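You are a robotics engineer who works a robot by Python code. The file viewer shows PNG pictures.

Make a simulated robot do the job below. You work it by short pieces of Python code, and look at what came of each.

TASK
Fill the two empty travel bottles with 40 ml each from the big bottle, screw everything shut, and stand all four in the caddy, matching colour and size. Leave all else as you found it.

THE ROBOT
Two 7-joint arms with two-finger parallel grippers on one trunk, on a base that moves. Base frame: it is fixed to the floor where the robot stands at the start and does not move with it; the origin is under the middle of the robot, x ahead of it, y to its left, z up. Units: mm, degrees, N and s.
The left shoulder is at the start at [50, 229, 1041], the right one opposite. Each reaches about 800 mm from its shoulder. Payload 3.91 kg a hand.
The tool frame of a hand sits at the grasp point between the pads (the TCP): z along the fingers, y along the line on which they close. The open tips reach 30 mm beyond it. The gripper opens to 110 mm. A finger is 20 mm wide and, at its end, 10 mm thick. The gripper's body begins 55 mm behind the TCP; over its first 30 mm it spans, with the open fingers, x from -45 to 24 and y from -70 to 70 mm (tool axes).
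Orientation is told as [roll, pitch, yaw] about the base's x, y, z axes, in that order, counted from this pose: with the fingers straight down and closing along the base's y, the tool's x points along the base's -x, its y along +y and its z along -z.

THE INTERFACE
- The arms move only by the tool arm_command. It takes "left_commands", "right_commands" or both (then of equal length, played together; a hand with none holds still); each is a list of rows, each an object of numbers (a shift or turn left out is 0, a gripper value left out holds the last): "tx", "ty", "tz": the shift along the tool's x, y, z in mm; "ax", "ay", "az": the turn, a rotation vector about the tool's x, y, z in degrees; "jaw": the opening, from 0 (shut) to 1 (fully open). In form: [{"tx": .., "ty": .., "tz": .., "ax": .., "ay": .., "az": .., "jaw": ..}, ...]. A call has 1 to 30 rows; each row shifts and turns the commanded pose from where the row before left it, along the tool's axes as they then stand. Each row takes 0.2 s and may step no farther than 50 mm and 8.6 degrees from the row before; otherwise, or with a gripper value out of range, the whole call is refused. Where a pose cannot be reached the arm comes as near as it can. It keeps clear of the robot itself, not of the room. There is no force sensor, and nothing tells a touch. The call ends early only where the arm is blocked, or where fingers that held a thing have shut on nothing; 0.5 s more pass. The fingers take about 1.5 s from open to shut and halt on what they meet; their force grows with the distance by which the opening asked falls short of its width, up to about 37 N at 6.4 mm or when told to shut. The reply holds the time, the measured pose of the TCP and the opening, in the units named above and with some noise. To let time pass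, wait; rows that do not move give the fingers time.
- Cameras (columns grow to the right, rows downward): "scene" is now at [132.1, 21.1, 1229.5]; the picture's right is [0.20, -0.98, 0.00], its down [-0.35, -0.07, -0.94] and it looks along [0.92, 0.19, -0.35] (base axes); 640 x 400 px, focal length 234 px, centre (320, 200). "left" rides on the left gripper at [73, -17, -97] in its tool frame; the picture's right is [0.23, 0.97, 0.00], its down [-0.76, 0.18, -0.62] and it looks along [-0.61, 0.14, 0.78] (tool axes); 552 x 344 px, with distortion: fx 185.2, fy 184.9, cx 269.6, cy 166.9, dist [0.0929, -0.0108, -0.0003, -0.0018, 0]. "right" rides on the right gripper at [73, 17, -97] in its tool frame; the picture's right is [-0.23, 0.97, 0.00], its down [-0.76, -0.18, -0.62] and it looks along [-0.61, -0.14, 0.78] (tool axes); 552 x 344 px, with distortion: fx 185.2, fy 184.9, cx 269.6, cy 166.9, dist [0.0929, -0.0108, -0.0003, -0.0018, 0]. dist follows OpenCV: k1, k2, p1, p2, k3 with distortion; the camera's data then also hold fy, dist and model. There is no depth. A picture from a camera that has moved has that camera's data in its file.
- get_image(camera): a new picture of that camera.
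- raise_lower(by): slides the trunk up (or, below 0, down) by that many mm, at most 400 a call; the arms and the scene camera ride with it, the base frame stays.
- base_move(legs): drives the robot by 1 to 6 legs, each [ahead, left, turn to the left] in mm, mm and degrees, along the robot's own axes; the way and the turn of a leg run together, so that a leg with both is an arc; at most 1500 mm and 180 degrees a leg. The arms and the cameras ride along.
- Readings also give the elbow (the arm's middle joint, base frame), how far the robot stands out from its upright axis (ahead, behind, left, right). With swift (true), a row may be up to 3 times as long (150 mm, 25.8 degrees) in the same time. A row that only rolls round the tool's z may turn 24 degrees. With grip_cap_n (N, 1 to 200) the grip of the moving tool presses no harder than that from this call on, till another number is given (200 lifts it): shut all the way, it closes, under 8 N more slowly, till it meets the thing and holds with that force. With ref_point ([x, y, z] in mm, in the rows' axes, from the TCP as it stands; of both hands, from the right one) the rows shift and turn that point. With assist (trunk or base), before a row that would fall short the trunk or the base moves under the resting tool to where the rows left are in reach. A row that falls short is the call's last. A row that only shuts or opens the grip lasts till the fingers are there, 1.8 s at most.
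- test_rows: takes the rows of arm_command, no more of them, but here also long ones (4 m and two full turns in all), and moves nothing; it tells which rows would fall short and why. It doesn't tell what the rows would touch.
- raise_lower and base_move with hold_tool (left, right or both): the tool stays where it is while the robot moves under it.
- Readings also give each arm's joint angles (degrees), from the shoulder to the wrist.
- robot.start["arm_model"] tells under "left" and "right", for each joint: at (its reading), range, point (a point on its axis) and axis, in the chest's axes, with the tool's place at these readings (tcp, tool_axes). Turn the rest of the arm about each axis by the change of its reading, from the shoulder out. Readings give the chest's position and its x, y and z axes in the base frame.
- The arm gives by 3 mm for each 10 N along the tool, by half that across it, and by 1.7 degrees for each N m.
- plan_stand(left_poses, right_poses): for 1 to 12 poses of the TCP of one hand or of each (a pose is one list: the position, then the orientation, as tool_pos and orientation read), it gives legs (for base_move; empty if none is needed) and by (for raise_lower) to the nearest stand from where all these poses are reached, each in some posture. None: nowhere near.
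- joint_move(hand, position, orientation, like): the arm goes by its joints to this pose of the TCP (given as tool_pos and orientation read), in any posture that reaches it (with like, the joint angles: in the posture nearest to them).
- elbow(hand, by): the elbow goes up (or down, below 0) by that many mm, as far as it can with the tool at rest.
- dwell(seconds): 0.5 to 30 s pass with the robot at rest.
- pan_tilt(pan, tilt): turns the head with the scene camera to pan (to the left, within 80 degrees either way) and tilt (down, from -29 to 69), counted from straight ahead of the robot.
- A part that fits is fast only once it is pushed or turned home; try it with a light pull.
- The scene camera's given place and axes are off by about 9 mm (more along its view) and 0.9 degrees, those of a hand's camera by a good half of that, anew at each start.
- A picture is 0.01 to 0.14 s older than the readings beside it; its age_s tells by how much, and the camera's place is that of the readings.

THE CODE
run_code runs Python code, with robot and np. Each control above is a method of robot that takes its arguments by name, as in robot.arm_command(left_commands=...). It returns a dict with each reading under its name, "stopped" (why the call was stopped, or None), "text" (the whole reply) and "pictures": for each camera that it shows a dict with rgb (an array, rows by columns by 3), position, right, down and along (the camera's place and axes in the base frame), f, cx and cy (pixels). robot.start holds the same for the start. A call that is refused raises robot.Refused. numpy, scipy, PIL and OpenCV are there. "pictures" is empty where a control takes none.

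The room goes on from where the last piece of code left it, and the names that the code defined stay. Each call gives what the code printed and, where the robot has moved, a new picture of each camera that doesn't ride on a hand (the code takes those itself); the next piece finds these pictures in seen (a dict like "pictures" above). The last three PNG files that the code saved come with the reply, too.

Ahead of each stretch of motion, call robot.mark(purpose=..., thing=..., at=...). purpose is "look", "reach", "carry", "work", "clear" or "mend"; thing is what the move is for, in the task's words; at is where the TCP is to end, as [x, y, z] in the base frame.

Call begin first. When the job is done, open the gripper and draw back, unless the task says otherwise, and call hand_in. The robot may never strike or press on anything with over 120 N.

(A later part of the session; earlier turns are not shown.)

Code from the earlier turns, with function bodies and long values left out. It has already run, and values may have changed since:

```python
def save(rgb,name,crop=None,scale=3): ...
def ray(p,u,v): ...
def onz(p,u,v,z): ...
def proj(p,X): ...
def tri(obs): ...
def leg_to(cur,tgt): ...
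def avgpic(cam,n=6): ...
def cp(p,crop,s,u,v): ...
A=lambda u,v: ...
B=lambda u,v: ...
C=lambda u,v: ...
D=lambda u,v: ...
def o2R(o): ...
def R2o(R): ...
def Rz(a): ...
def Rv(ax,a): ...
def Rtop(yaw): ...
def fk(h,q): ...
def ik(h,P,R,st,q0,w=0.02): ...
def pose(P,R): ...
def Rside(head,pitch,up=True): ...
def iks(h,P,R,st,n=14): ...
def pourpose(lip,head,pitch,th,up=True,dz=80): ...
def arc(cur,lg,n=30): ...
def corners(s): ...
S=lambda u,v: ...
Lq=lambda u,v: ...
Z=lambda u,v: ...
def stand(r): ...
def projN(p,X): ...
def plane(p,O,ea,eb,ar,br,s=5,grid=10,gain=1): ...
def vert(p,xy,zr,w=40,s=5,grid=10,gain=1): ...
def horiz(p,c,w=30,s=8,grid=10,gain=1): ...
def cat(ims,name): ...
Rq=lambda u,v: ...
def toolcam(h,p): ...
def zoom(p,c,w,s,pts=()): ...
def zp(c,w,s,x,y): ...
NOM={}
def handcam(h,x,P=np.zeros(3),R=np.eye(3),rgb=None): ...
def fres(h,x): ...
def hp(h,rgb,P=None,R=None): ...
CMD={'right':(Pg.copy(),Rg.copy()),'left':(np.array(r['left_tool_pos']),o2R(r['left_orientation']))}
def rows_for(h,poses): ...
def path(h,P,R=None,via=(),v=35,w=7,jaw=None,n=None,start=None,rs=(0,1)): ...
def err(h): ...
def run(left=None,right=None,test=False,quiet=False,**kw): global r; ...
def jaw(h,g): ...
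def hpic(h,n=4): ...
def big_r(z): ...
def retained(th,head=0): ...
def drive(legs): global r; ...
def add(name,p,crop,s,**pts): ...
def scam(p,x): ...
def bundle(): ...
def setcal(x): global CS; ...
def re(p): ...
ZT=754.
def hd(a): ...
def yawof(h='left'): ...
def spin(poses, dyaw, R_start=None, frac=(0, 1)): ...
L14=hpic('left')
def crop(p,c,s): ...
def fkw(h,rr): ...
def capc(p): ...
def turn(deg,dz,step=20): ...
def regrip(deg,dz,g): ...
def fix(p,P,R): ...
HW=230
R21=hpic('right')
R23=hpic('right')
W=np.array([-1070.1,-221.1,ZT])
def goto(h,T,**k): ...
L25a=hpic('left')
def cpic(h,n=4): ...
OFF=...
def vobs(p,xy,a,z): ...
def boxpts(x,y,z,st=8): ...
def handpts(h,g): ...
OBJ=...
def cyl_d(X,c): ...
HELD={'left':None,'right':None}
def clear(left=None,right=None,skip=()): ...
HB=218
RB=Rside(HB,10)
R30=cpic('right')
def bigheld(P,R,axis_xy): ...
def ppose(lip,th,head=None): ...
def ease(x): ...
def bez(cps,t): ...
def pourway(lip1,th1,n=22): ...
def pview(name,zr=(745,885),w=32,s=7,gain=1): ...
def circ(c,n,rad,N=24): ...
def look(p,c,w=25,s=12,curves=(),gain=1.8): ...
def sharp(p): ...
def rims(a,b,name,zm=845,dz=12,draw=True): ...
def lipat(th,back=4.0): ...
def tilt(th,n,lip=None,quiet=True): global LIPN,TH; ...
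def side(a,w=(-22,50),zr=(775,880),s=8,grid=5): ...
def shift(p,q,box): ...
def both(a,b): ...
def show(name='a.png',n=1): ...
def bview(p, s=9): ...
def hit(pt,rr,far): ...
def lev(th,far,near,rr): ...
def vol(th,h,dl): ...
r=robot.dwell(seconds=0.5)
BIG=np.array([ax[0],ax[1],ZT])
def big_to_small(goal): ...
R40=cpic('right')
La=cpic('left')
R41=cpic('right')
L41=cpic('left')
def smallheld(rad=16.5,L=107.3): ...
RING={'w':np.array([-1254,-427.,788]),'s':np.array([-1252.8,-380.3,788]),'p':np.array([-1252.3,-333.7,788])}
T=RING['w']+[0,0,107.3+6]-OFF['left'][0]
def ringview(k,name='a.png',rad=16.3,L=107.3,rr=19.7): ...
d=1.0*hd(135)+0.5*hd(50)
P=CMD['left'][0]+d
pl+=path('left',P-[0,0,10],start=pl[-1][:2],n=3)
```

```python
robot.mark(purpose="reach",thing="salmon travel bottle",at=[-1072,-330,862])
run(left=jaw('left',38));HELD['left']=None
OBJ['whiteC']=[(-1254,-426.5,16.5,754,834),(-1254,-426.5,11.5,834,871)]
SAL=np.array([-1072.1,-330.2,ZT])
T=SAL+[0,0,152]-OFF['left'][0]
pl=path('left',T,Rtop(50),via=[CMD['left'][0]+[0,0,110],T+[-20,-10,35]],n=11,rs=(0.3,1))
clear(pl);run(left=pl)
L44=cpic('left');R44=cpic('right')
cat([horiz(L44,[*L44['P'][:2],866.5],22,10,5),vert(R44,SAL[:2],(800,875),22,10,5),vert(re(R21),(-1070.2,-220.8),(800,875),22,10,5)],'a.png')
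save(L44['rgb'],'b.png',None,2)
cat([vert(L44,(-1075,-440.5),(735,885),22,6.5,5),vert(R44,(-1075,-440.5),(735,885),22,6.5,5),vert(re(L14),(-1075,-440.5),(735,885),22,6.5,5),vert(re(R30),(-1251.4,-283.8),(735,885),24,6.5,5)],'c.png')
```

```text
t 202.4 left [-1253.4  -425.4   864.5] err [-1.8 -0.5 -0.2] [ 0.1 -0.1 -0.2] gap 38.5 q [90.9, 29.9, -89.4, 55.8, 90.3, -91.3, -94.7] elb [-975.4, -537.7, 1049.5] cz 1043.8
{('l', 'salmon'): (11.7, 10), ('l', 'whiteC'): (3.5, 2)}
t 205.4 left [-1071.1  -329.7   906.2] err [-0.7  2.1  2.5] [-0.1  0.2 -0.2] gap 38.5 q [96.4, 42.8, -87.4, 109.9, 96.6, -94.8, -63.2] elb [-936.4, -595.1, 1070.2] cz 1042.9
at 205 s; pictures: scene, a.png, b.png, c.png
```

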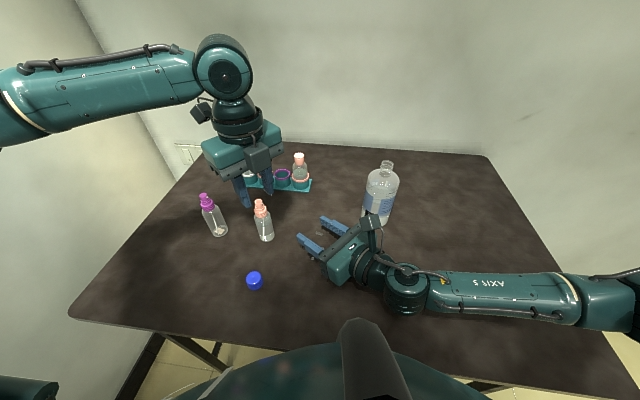

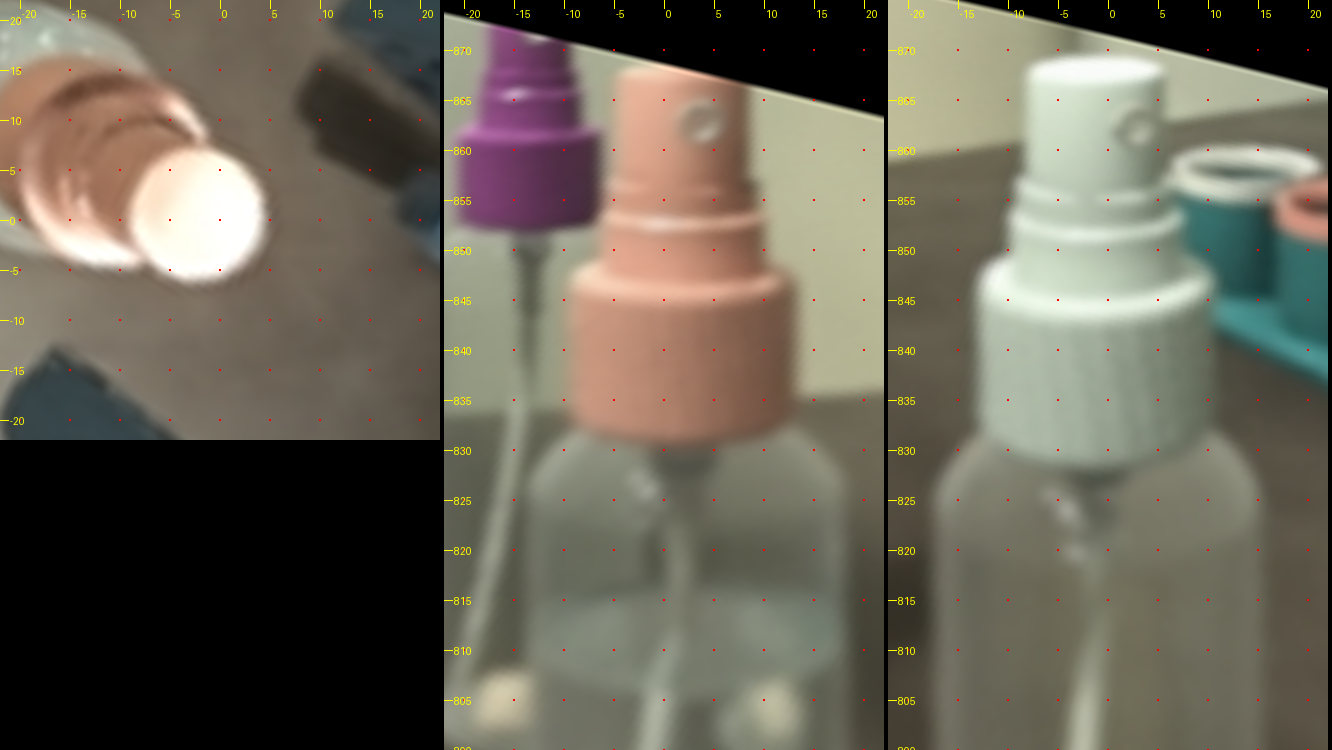

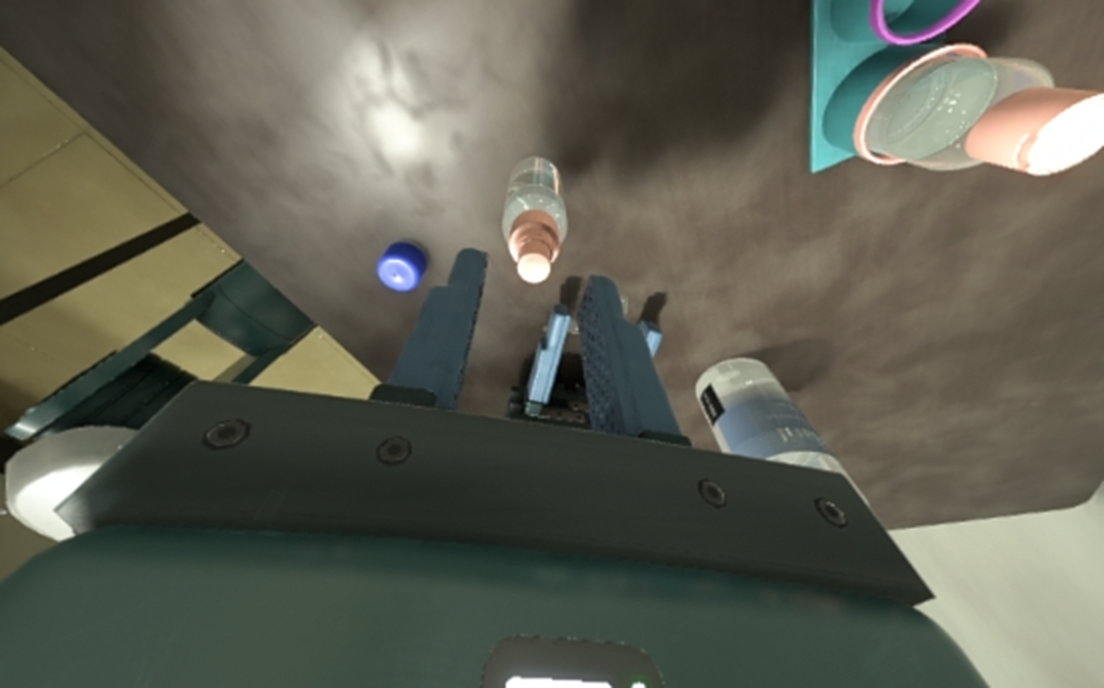

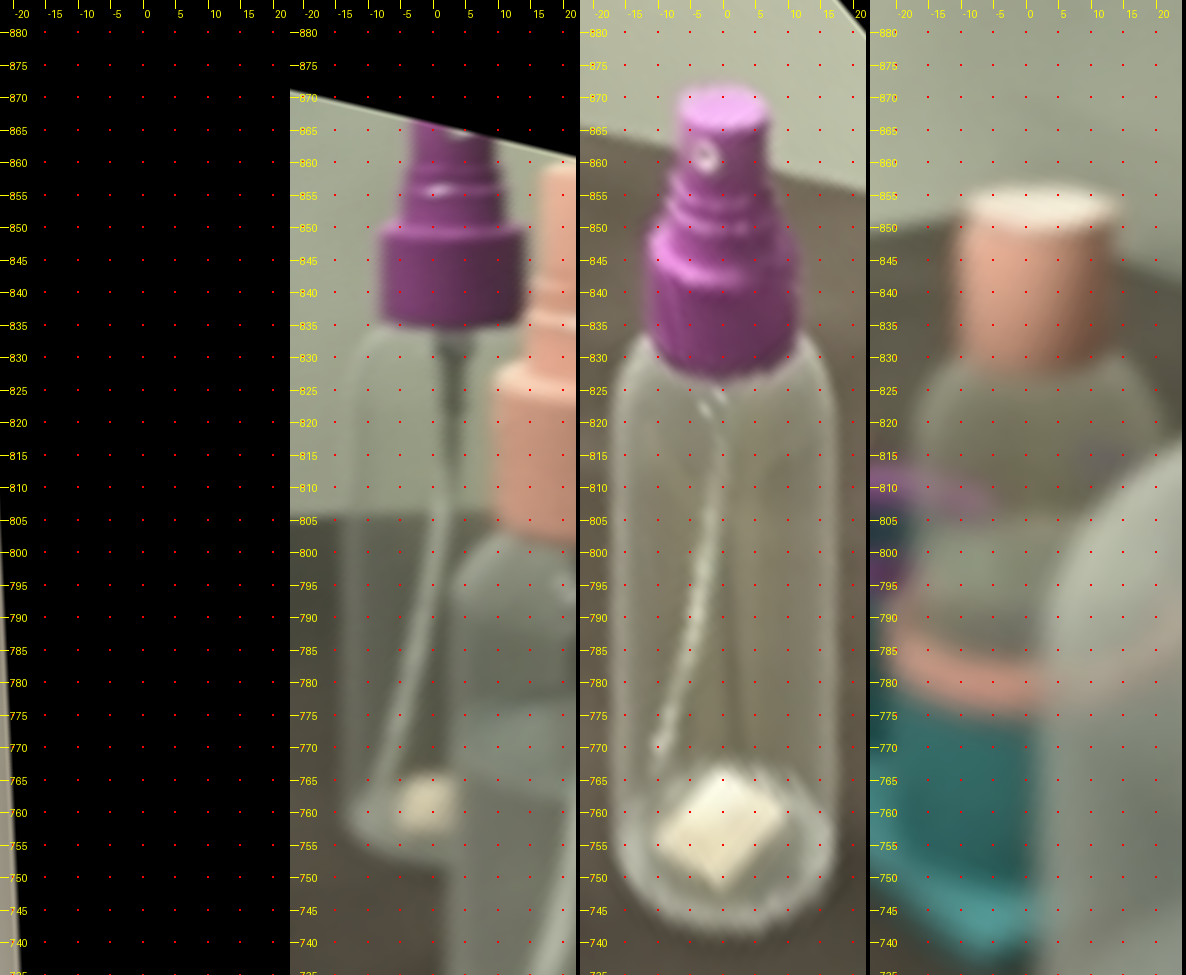

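```python
T=SAL+[0,-0.4,108]-OFF['left'][0]
run(left=path('left',T,n=4)+[(T,CMD['left'][1],0)])
zg=r['left_tool_pos'][2];L45=cpic('left')
HELD['left']=smallheld();OBJ.pop('salmon')
robot.mark(purpose="carry",thing="salmon travel bottle",at=[-1253,-380,866])
RING['s']=np.array([-1253.2,-379.5,788])
T=RING['s']+[0,0,108+7]-OFF['left'][0]
pl=path('left',T,Rtop(115),via=[CMD['left'][0]+[0,0,75],T+[45,0,40]],n=13,rs=(0.1,0.9))
clear(pl);run(left=pl,swift=True)
L46,R46,P46=ringview('s',L=108)
cat([horiz(p,[*p['P'][:2],p['P'][2]+4.5],22,10,5) for p in (L45,L46)],'c.png')
```

```text
t 207.2 left [-1071.1  -330.1   862.2] err [0.5 0.2 0.4] [-0.1  0.2 -0.3] gap 22.2 q [91.4, 43.5, -89.8, 110.9, 91.3, -90.7, -63.3] elb [-937.6, -599.0, 1048.5] cz 1042.9
{('l', 'rings'): (6.9, 12), ('l', 'whiteC'): (14.7, 12), ('l', 'table'): (5.3, 0)}
t 210.4 left [-1252.2  -379.    903.2] err [ 0.9 -0.3  0.2] [-0.   0.3 -0.2] gap 22.2 q [94.9, 25.4, -89.3, 56.5, 92.0, -94.6, -34.5] elb [-983.1, -513.9, 1066.5] cz 1042.2
at 211 s; pictures: scene, a.png, b.png, c.png
```

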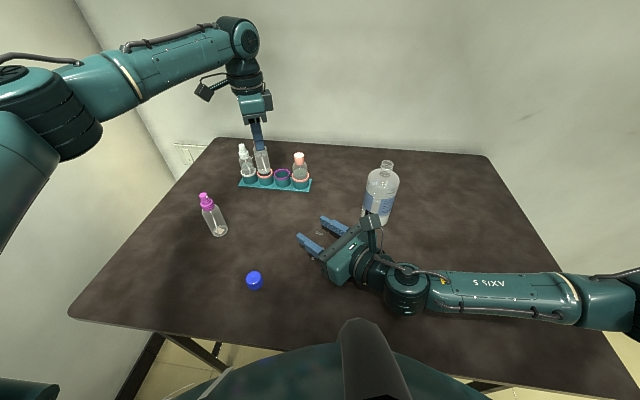

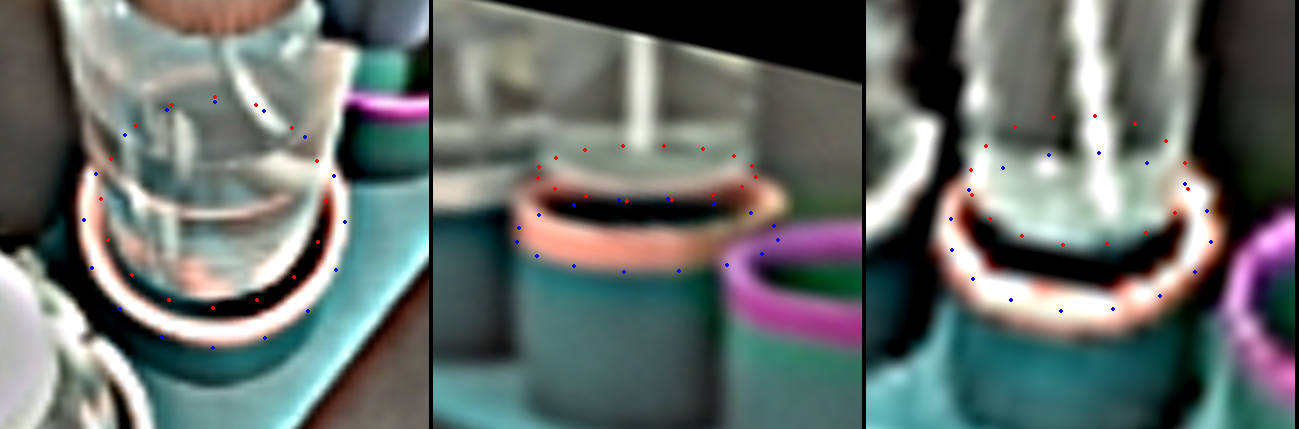

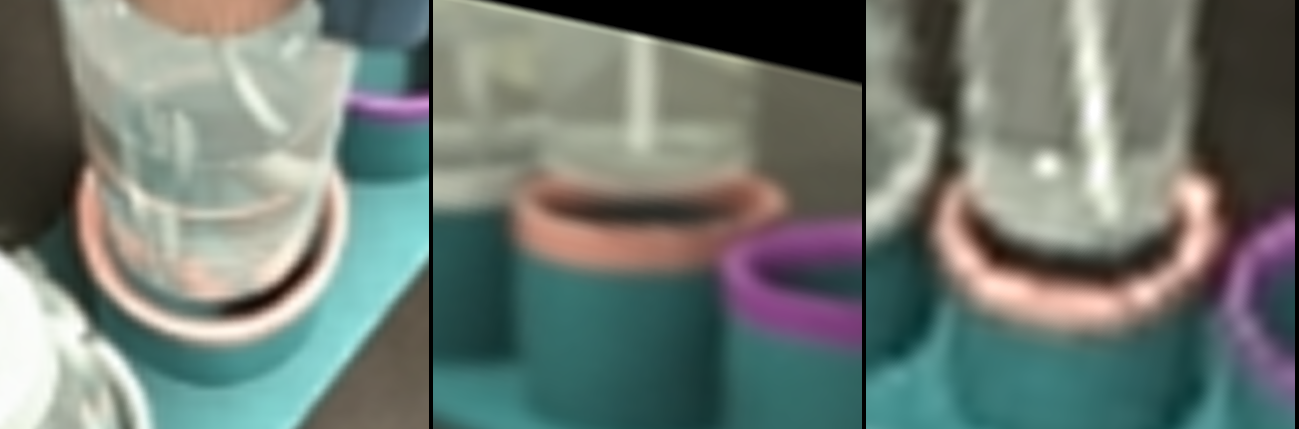

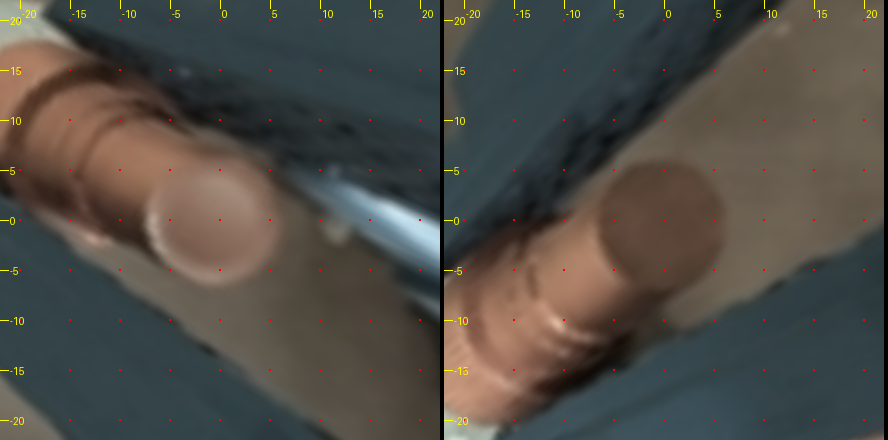

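```python
P=CMD['left'][0]+[-0.2,0.2,0]
pl=path('left',P-[0,0,14],n=3);run(left=pl)
assert err('left')[0][2]<3
pl=path('left',[P[0],P[1],865.3],n=4);clear(pl+[(pl[-1][0],pl[-1][1],38)]);run(left=pl)
assert err('left')[0][2]<4
robot.mark(purpose="reach",thing="purple travel bottle",at=[-1075,-440,864])
run(left=jaw('left',38));HELD['left']=None
OBJ['salmonC']=[(-1253,-379.5,16.5,754,834),(-1253,-379.5,11.5,834,871)]
PUR=np.array([-1075,-440.8,ZT])
T=PUR+[0,0,155]-OFF['left'][0]
pl=path('left',T,Rtop(0),via=[CMD['left'][0]+[0,0,130],T+[-20,5,35]],n=13,rs=(0.25,1))
clear(pl);run(left=pl,swift=True)
L47=cpic('left');R47=cpic('right')
cat([horiz(L47,[*L47['P'][:2],868.8],22,10,5),vert(R47,PUR[:2],(740,880),22,6.5,5)],'a.png')
save(L47['rgb'],'b.png',None,2)
```

```text
t 212.1 left [-1252.4  -378.8   889.2] err [-0.2  1.7  0. ] [-0.   0.3 -0.3] gap 22.2 q [94.5, 25.5, -91.5, 57.0, 93.0, -92.4, -34.2] elb [-983.8, -514.5, 1064.4] cz 1043.0
{('l', 'rings'): (-5.8, 4), ('l', 'whiteC'): (14.9, 4), ('l', 'table'): (4.0, 3)}
t 213.1 left [-1252.4  -378.8   865.3] err [-0.2  1.9  1.8] [-0.2  0.4 -0.2] gap 22.2 q [92.2, 25.7, -91.6, 57.5, 91.8, -90.3, -33.8] elb [-988.3, -514.4, 1052.3] cz 1043.1
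t 213.7 left [-1252.4  -378.8   865.3] err [ 0.9  1.2 -0.3] [-0.1 -0.2 -0.3] gap 38.2 q [92.0, 25.3, -91.6, 56.7, 92.0, -90.6, -34.3] elb [-988.6, -512.7, 1056.3] cz 1043.0
{('l', 'purple'): (11.8, 12), ('l', 'whiteC'): (16.8, 2), ('l', 'salmonC'): (3.5, 2)}
t 217.0 left [-1074.   -440.3   909.2] err [0.4 1.2 0. ] [ 0.   0.2 -0.4] gap 38.2 q [94.4, 59.6, -84.9, 110.1, 95.1, -97.5, -129.9] elb [-871.6, -653.6, 1060.5] cz 1043.1
at 217 s; pictures: scene, a.png, b.png
```

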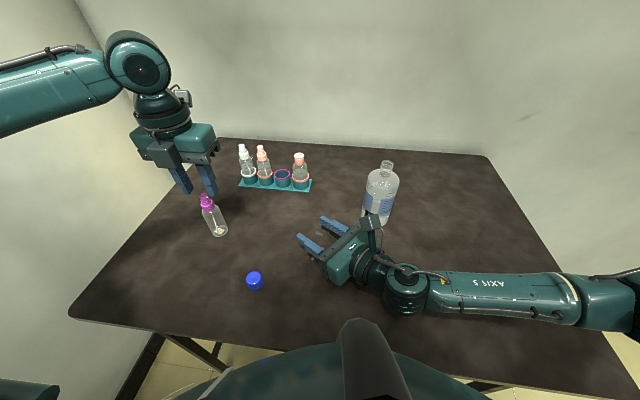

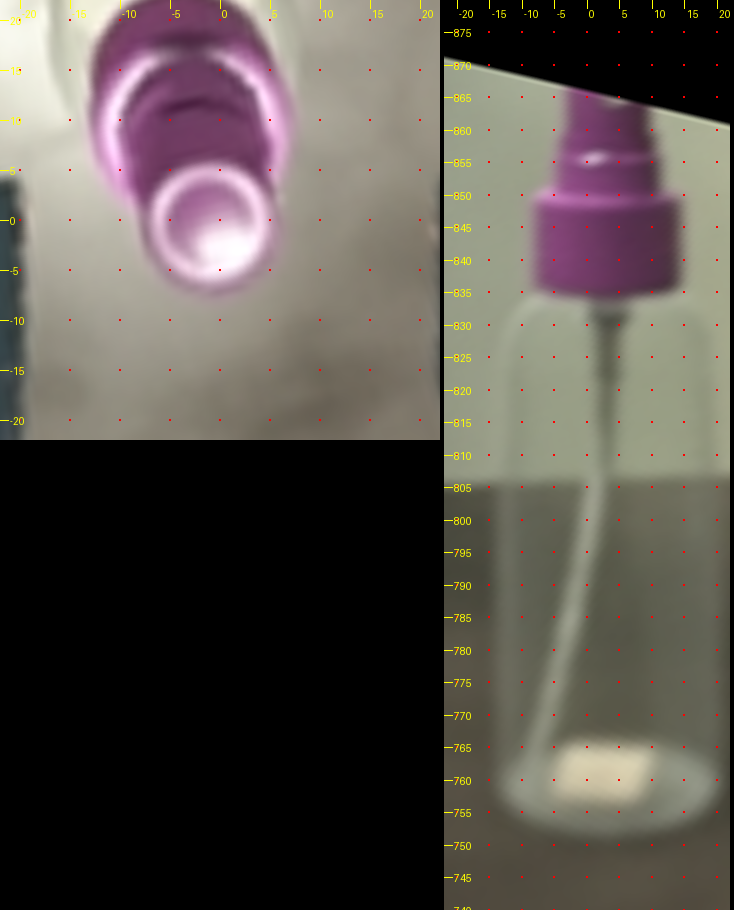

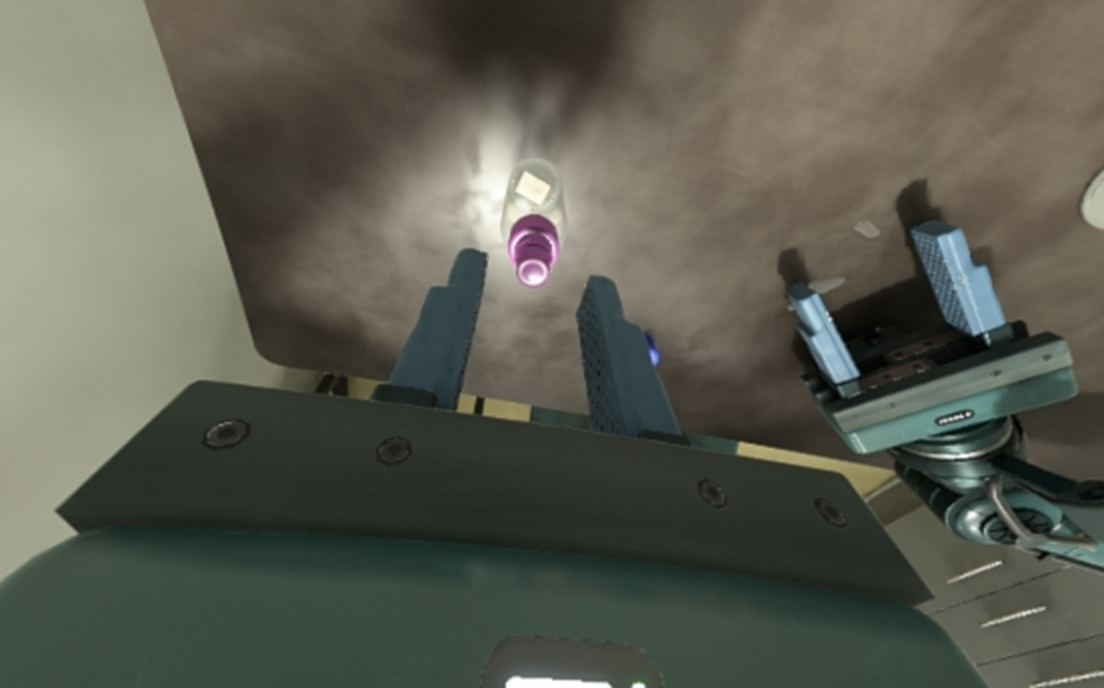

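```python
T=CMD['left'][0]+[0.6,-0.6,0];T[2]=864.0
run(left=path('left',T,n=4)+[(T,CMD['left'][1],0)])
HELD['left']=smallheld(17,110);OBJ.pop('purple')
T=np.array([-1069.4,-220.3,863.8])
robot.mark(purpose="carry",thing="purple travel bottle",at=list(T))
pl=path('left',T+[0,0,4],Rtop(-54),via=[CMD['left'][0]+[-5,5,35],T+150*hd(230)+[0,0,15],T+70*hd(230)+[0,0,8]],n=13,rs=(0.05,0.9))
pl+=[(T,Rtop(-54),None)]
clear(pl);print(run(left=pl,test=True));run(left=pl)
L48=cpic('left');R48=cpic('right')
P=R48['P']+10*hd(HW)
cat([horiz(L48,[*L48['P'][:2],L48['P'][2]+5],22,10,5),vert(R48,P[:2],(735,880),22,6.5,5)],'a.png')
```

```text
t 218.9 left [-1073.4  -440.9   864. ] err [-0.2  1.1  1.1] [ 0.   0.2 -0.2] gap 22.3 q [91.5, 60.3, -89.3, 111.2, 91.4, -91.6, -129.8] elb [-866.7, -657.9, 1047.5] cz 1041.0
{('l', 'table'): (-0.2, 13), 'hands': (10.9, 11)}
every row is in reach
t 222.3 left [-1069.4  -220.3   863.8] err [1.1 0.2 2.6] [ 0.3  0.1 -0.1] gap 22.3 q [90.7, 24.5, -88.4, 103.0, 91.0, -91.4, -156.0] elb [-985.3, -509.9, 1045.8] cz 1041.4
at 222 s; pictures: scene, a.png
```

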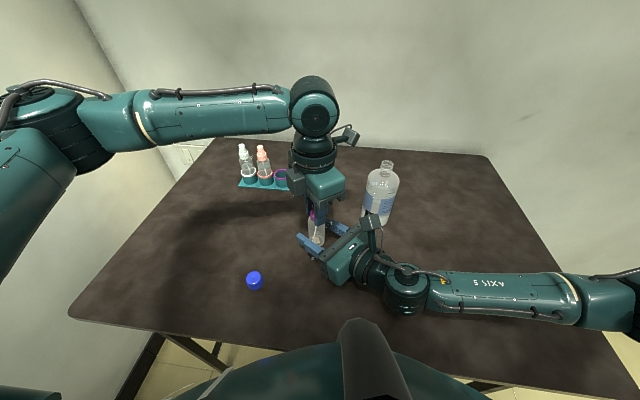

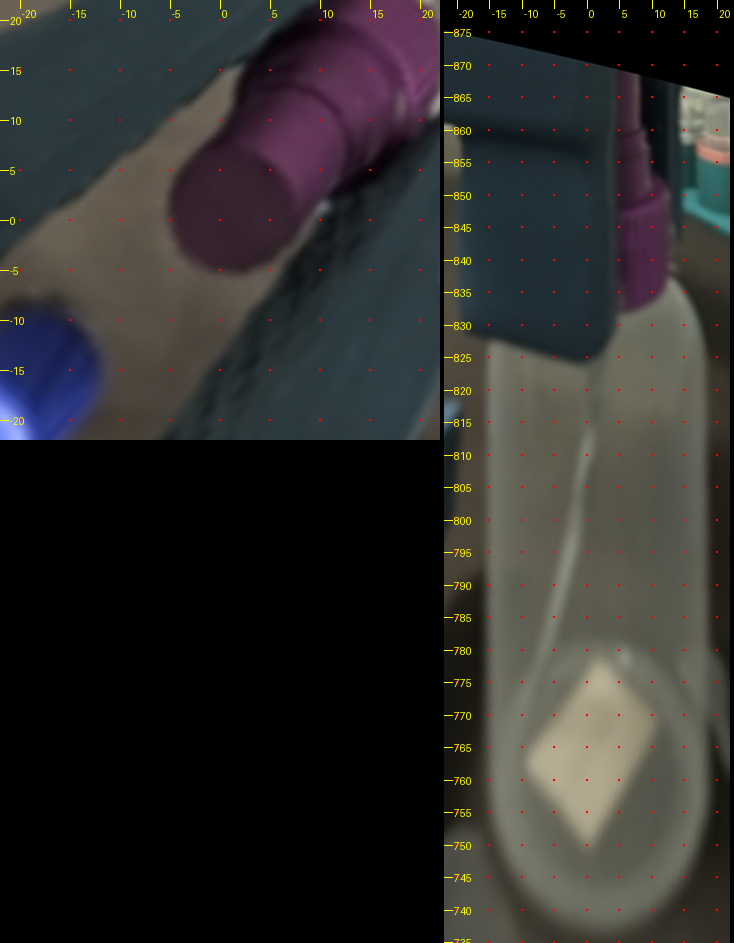

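```python
T=CMD['left'][0]+1.2*hd(320)-[0,0,2.2]
run(left=path('left',T,n=2))
robot.mark(purpose="work",thing="purple travel bottle's cap",at=list(T+[0,0,8]))
run(right=jaw('right',0))
R49=cpic('right');L49=cpic('left');PL0=CMD['left'];PR0=CMD['right']
print(err('left'))
run(left=turn(280,3.8,20),swift=True)
R50=cpic('right');L50=cpic('left');print(err('right'))
cat([vert(p,W[:2],(735,880),22,6.5,5) for p in (R49,R50)]+[horiz(p,[*p['P'][:2],p['P'][2]+4],22,9,5) for p in (L49,L50)],'a.png')
```

```text
t 222.8 left [-1068.5  -221.1   861.6] err [-0.9  1.3  3.6] [ 0.4  0.3 -0. ] gap 22.3 q [90.6, 24.8, -88.4, 103.4, 90.7, -91.2, -155.9] elb [-985.5, -510.3, 1047.7] cz 1041.4
t 223.6 right [-1063.8  -213.1   796. ] err [ 2.6  2.7 -0.2] [ 0.1 -0.   0. ] gap 33.2 q [55.7, 36.1, -96.8, 119.2, -29.3, -37.7, -91.4] elb [-918.3, 225.0, 893.4] cz 1041.4
(array([-0.7,  1.2,  3.8]), array([ 0.4,  0.3, -0. ]))
t 226.8 left [-1068.5  -221.1   865.4] err [-0.3 -0.1  3. ] [-0.2  0.1 -0.6] gap 22.3 q [92.8, 24.4, -90.5, 103.0, 92.5, -90.3, 123.6] elb [-986.3, -509.0, 1054.2] cz 1042.6
(array([ 3.4,  1.5, -0.7]), array([-0. , -0.2,  0.3]))
at 227 s; pictures: scene, a.png
```

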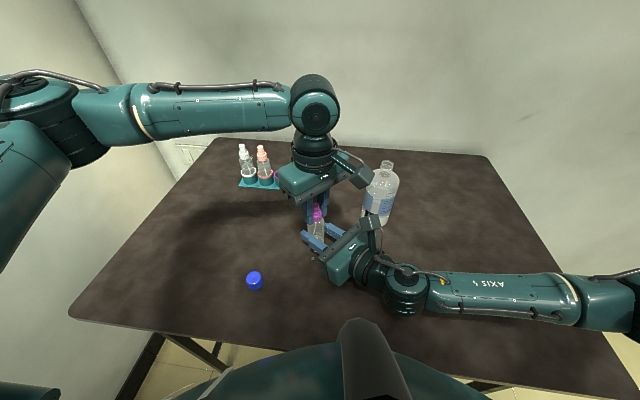

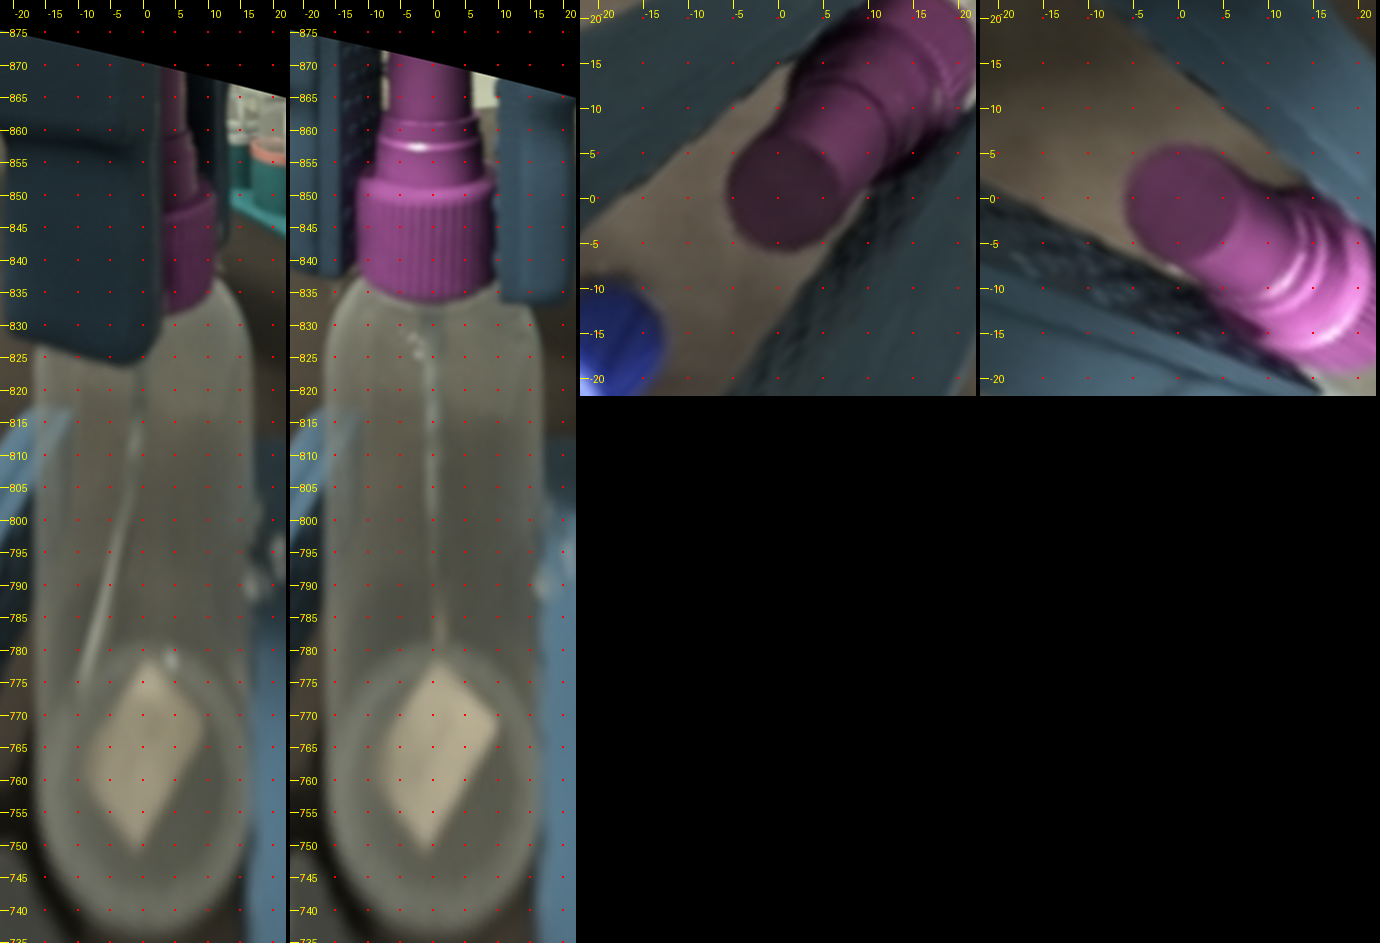

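```python
run(left=[(CMD['left'][0]+[0,0,2.2],CMD['left'][1],33)],quiet=True)
t=turn(-280,0,23.5);run(left=jaw('left',33)+t+[(t[-1][0],t[-1][1],0)],swift=True)
L51=cpic('left')
run(left=turn(285,4.2,20),swift=True)
R52=cpic('right');L52=cpic('left');print(err('right'))
cat([vert(p,W[:2],(735,880),22,6.5,5) for p in (R49,R50,R52)]+[horiz(p,[*p['P'][:2],p['P'][2]+4],22,9,5) for p in (L52,)],'a.png')
```

```text
t 230.7 left [-1068.5  -221.1   867.6] err [0.8 0.5 0.7] [ 0.   0.  -0.3] gap 22.0 q [90.8, 24.4, -87.9, 103.0, 91.2, -92.3, -156.0] elb [-985.0, -508.7, 1047.9] cz 1042.2
t 234.2 left [-1068.5  -221.1   871.8] err [0.2 0.7 1. ] [-0.3  0.3  0.4] gap 21.9 q [93.2, 24.4, -90.1, 103.1, 92.9, -90.7, 129.6] elb [-986.3, -513.7, 1059.9] cz 1042.3
(array([ 3.8,  3.3, -1.1]), array([0.1, 0.2, 0. ]))
at 234 s; pictures: scene, a.png
```

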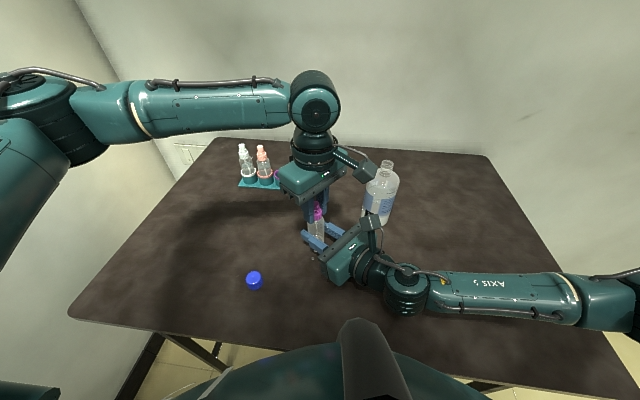

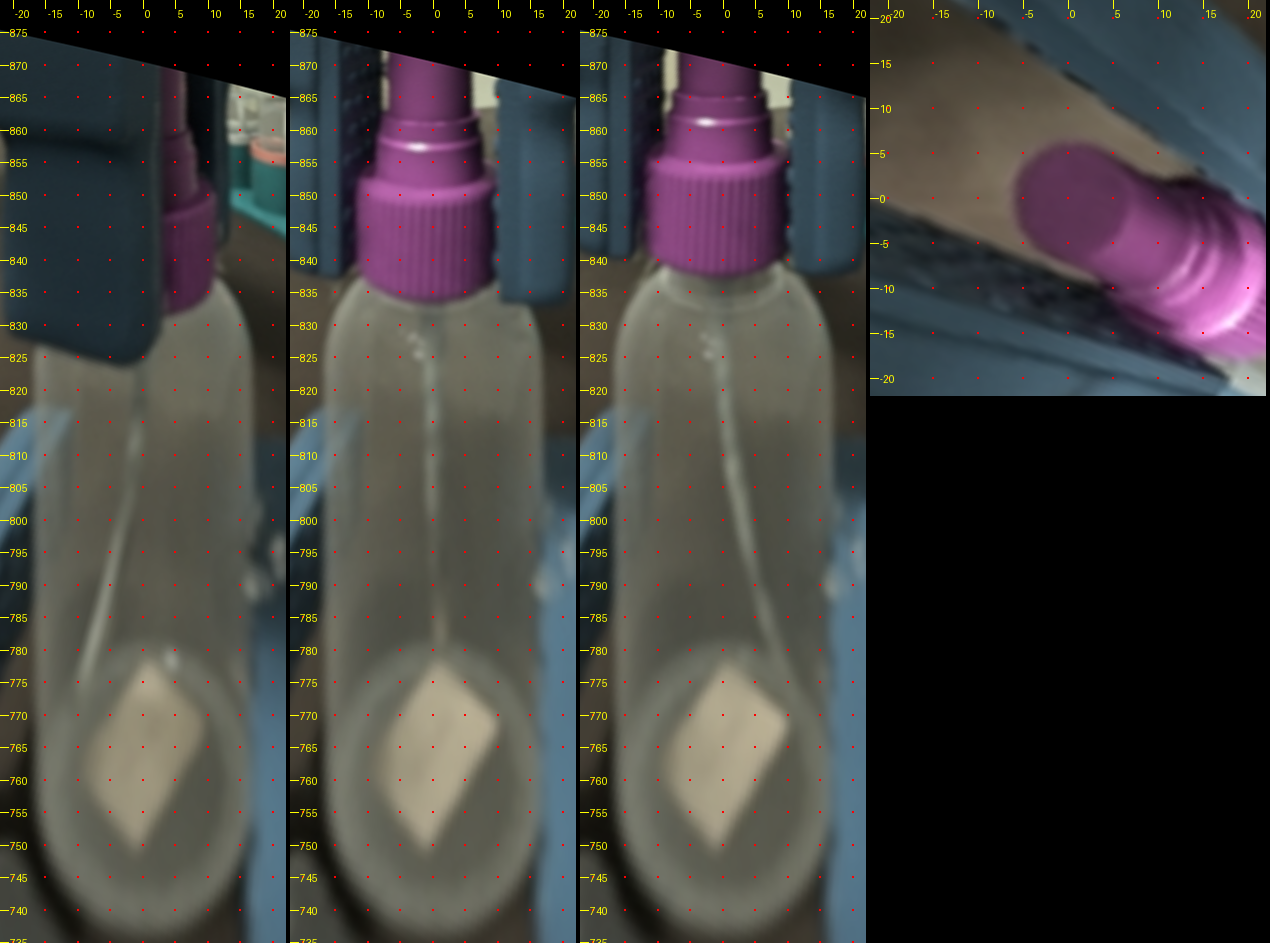

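```python
OFF['right']=(np.array([3.3,2.5,-0.8]),np.array([0.05,0.05,0.05]));OFF['left']=(np.array([0.1,0.6,0.8]),np.array([-0.1,0.15,-0.15]))
P_OFF=CMD['left']
run(left=path('left',CMD['left'][0]+[0,0,5],n=2))
assert err('left')[0][2]>-2
run(left=path('left',CMD['left'][0]+[0,0,47],n=5))
R53=cpic('right');L53=cpic('left');P53=re(avgpic('scene'));print(err('right'))
W=np.array([-1068.4,-220.4,ZT])
cat([vert(R53,W[:2],(780,900),25,8,5),vert(L53,W[:2],(780,900),25,8,5),vert(P53,W[:2],(780,900),25,8,5)],'a.png')
```

```text
t 235.0 left [-1068.5  -221.1   876.8] err [ 0.9 -0.4  0.8] [-0.3  0.1  0. ] gap 21.9 q [93.7, 24.4, -89.7, 103.0, 93.5, -91.2, 129.3] elb [-984.3, -508.9, 1062.3] cz 1042.3
t 236.4 left [-1068.5  -221.1   923.8] err [ 0.7 -0.9  1.9] [-0.2  0.  -0.1] gap 21.9 q [97.9, 24.1, -86.6, 101.8, 98.3, -95.1, 128.8] elb [-986.4, -507.3, 1086.4] cz 1044.5
(array([2.7, 2.7, 0. ]), array([0., 0., 0.]))
at 236 s; pictures: scene, a.png
```

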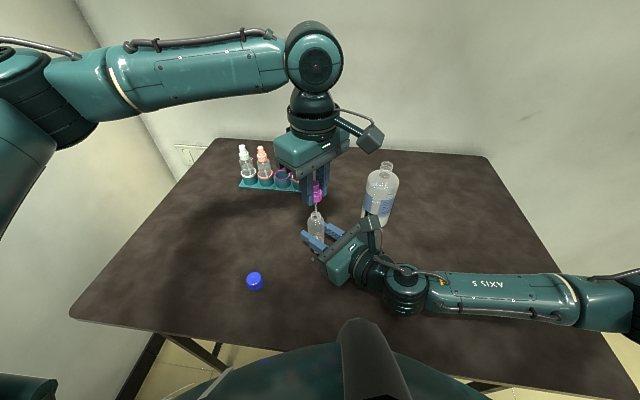

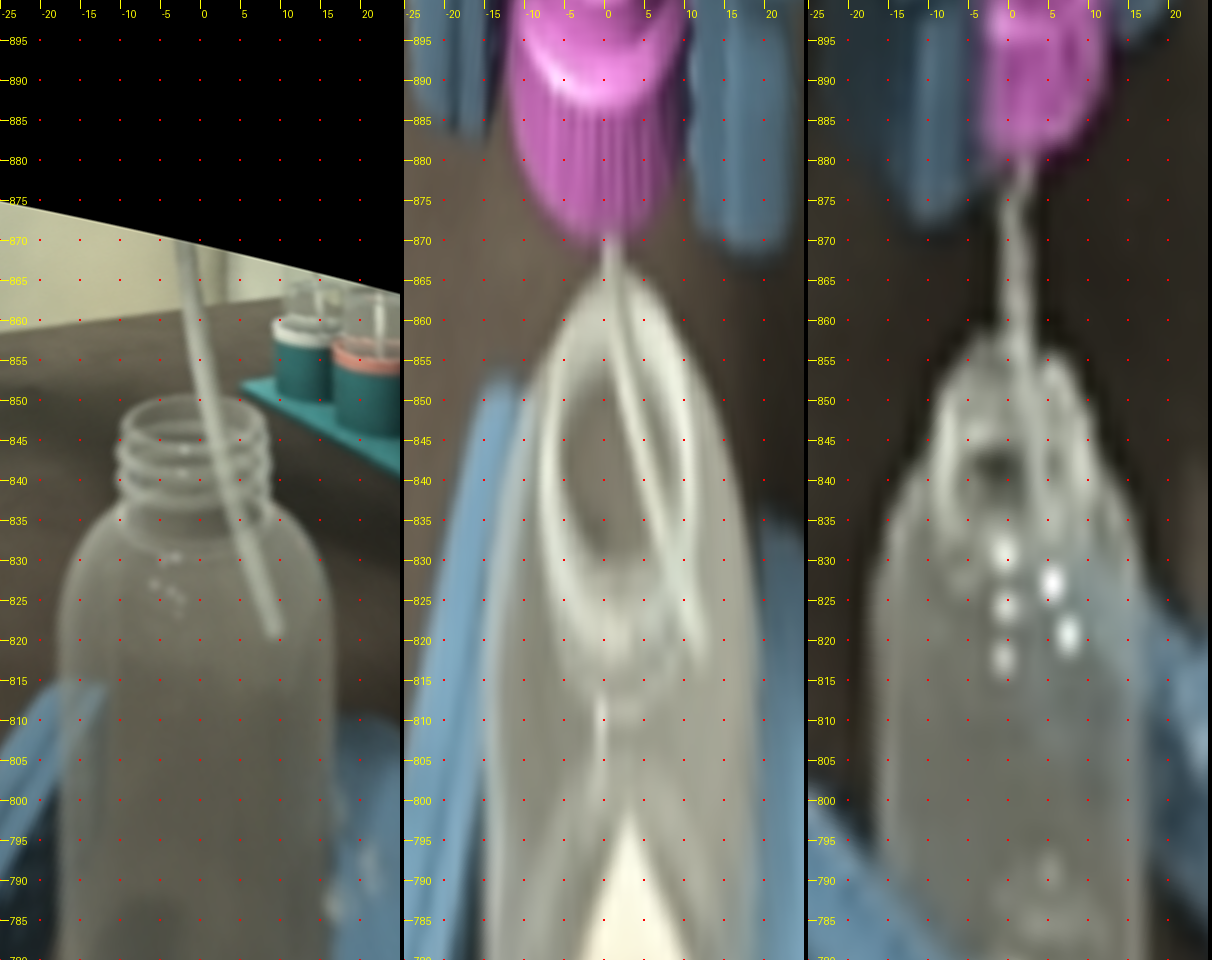

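```python
tip,e=tri([vobs(R53,W,9.5,820.5),vobs(L53,W,11.5,817.5)]);print(tip,e)
mouth,e=tri([vobs(R53,W,-0.8,847.7),vobs(L53,W,1.3,848.5),vobs(P53,W,0.3,847)]);print(mouth,e)
TIPP=CMD['left'][1].T@(tip-CMD['left'][0]-OFF['left'][0]);print(TIPP)
d=tip-mouth;d[2]=0
pl=path('left',CMD['left'][0]-0.9*d+[0,0,40],via=[CMD['left'][0]-0.8*d+[0,0,18]],n=5)
run(left=pl);P_OUT=CMD['left']
R54=cpic('right');L54=cpic('left');P54=re(avgpic('scene'))
cat([vert(p,W[:2],(790,900),25,8,5) for p in (R54,L54,P54)],'a.png')
HELD['left']=np.array([[TIPP[0]*s*s,TIPP[1]*s*s,30+(TIPP[2]-30)*s] for s in np.linspace(0,1,10)])
OBJ['purple']=[(W[0],W[1],17.2,754,832),(W[0],W[1],10,832,848.5)]
P,R=CMD['right']
preB=BIG-80*hd(HB)+[0,0,108]-OFF['right'][0]
pr=path('right',preB,RB,via=[P-110*hd(230)+[0,0,10],P-150*hd(230)+40*hd(140)+[0,0,50],preB-25*hd(HB)],v=32,rs=(0.2,1))
pr=[(p[0],p[1],90 if i>=5 else None) for i,p in enumerate(pr)]
RLV=Rtop(180);LV=W+115*hd(320)-RLV@(NOM['left'][0]);LV[2]=885
pl=path('left',LV,RLV,via=[CMD['left'][0]+[10,-70,10],LV+[0,-10,60]],n=len(pr))
c=hp('left',None,LV,RLV);print(LV,[proj(c,W+[0,0,z]) for z in (0,55,91,120)],c['position'])
r['right_finger_gap']=52;clear(pl,pr)
```

```text
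[-1077.1  -214.7   820.8] [1.0, 1.0]
[-1068.6  -220.4   847.5] [1.0, 1.2, 0.5]
[ -1.  -10.4 103.8]
t 237.9 left [-1060.8  -226.2   963.8] err [0.4 0.1 1. ] [-0.2  0.  -0.1] gap 21.9 q [101.4, 24.5, -83.4, 101.8, 102.5, -99.1, 129.4] elb [-981.0, -509.5, 1104.6] cz 1044.5
[-1053.3  -311.3   885. ] [array([187. ,  91.3]), array([166.7, 109.8]), array([146.4, 127.8]), array([122.5, 148.3])] [-980.6 -295.7  979.3]
{('l', 'purple'): (11.9, 0), ('l', 'table'): (27.2, 10), ('r', 'big'): (31.3, 10), ('r', 'purple'): (7.0, 1), ('r', 'table'): (11.5, 0)}
at 238 s; pictures: scene, a.png
```

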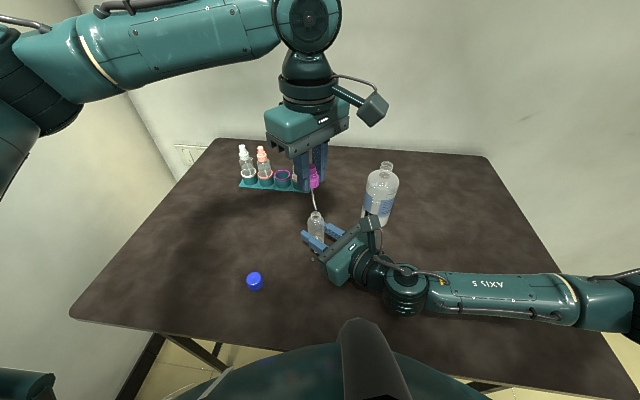

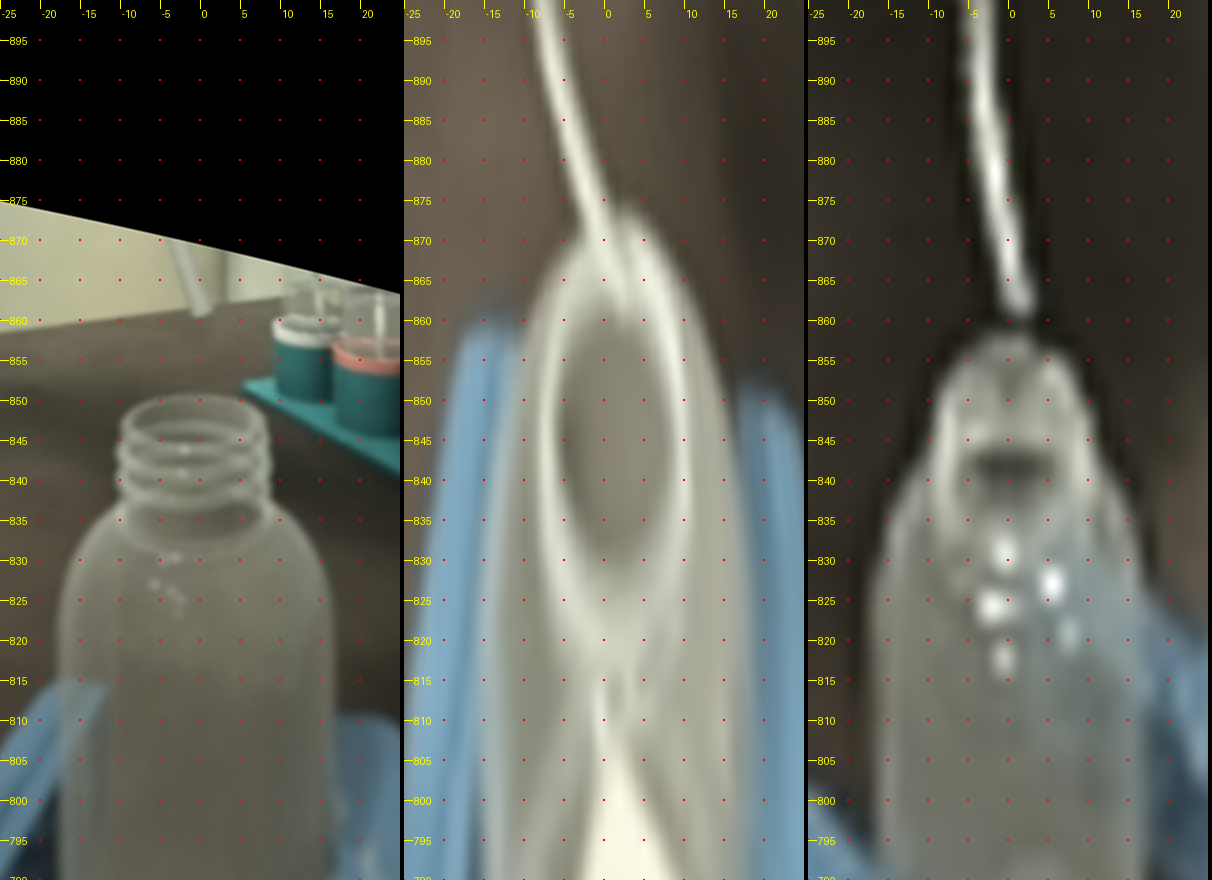

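```python
robot.mark(purpose="reach",thing="big bottle",at=list(BIG-8*hd(HB)+[0,0,105]))
run(right=jaw('right',52))
run(left=pl,right=pr)
R55=cpic('right');L55=cpic('left');P55=re(avgpic('scene'))
cat([vert(R55,BIG[:2],(725,935),42,4.5),vert(P55,BIG[:2],(725,935),42,4.5),vert(L55,W[:2],(725,880),22,6,5),vert(P55,W[:2],(725,880),22,6,5)],'b.png')
save(L55['rgb'],'a.png',None,2)
```

```text
t 238.4 right [-1063.8  -213.1   796. ] err [ 2.7  2.7 -0.1] [ 0.1 -0.1  0. ] gap 52.2 q [55.2, 36.1, -96.7, 118.8, -29.9, -37.5, -91.2] elb [-913.6, 227.0, 897.8] cz 1044.5
t 241.0 left [-1053.3  -311.3   885. ] err [ 0.6  2.  -0.2] [0.  0.1 0. ] gap 21.9 q [91.0, 41.1, -84.9, 113.6, 93.0, -95.0, 72.1] elb [-946.0, -586.0, 1048.2] cz 1042.3
t 241.0 right [-1091.2   -43.2   862.8] err [-0.   0.8  0.7] [ 0.  -0.1  0.2] gap 90.2 q [57.5, 67.2, -88.4, 132.2, -29.7, -29.8, -83.2] elb [-821.5, 336.3, 969.7] cz 1042.3
at 241 s; pictures: scene, b.png, a.png
```

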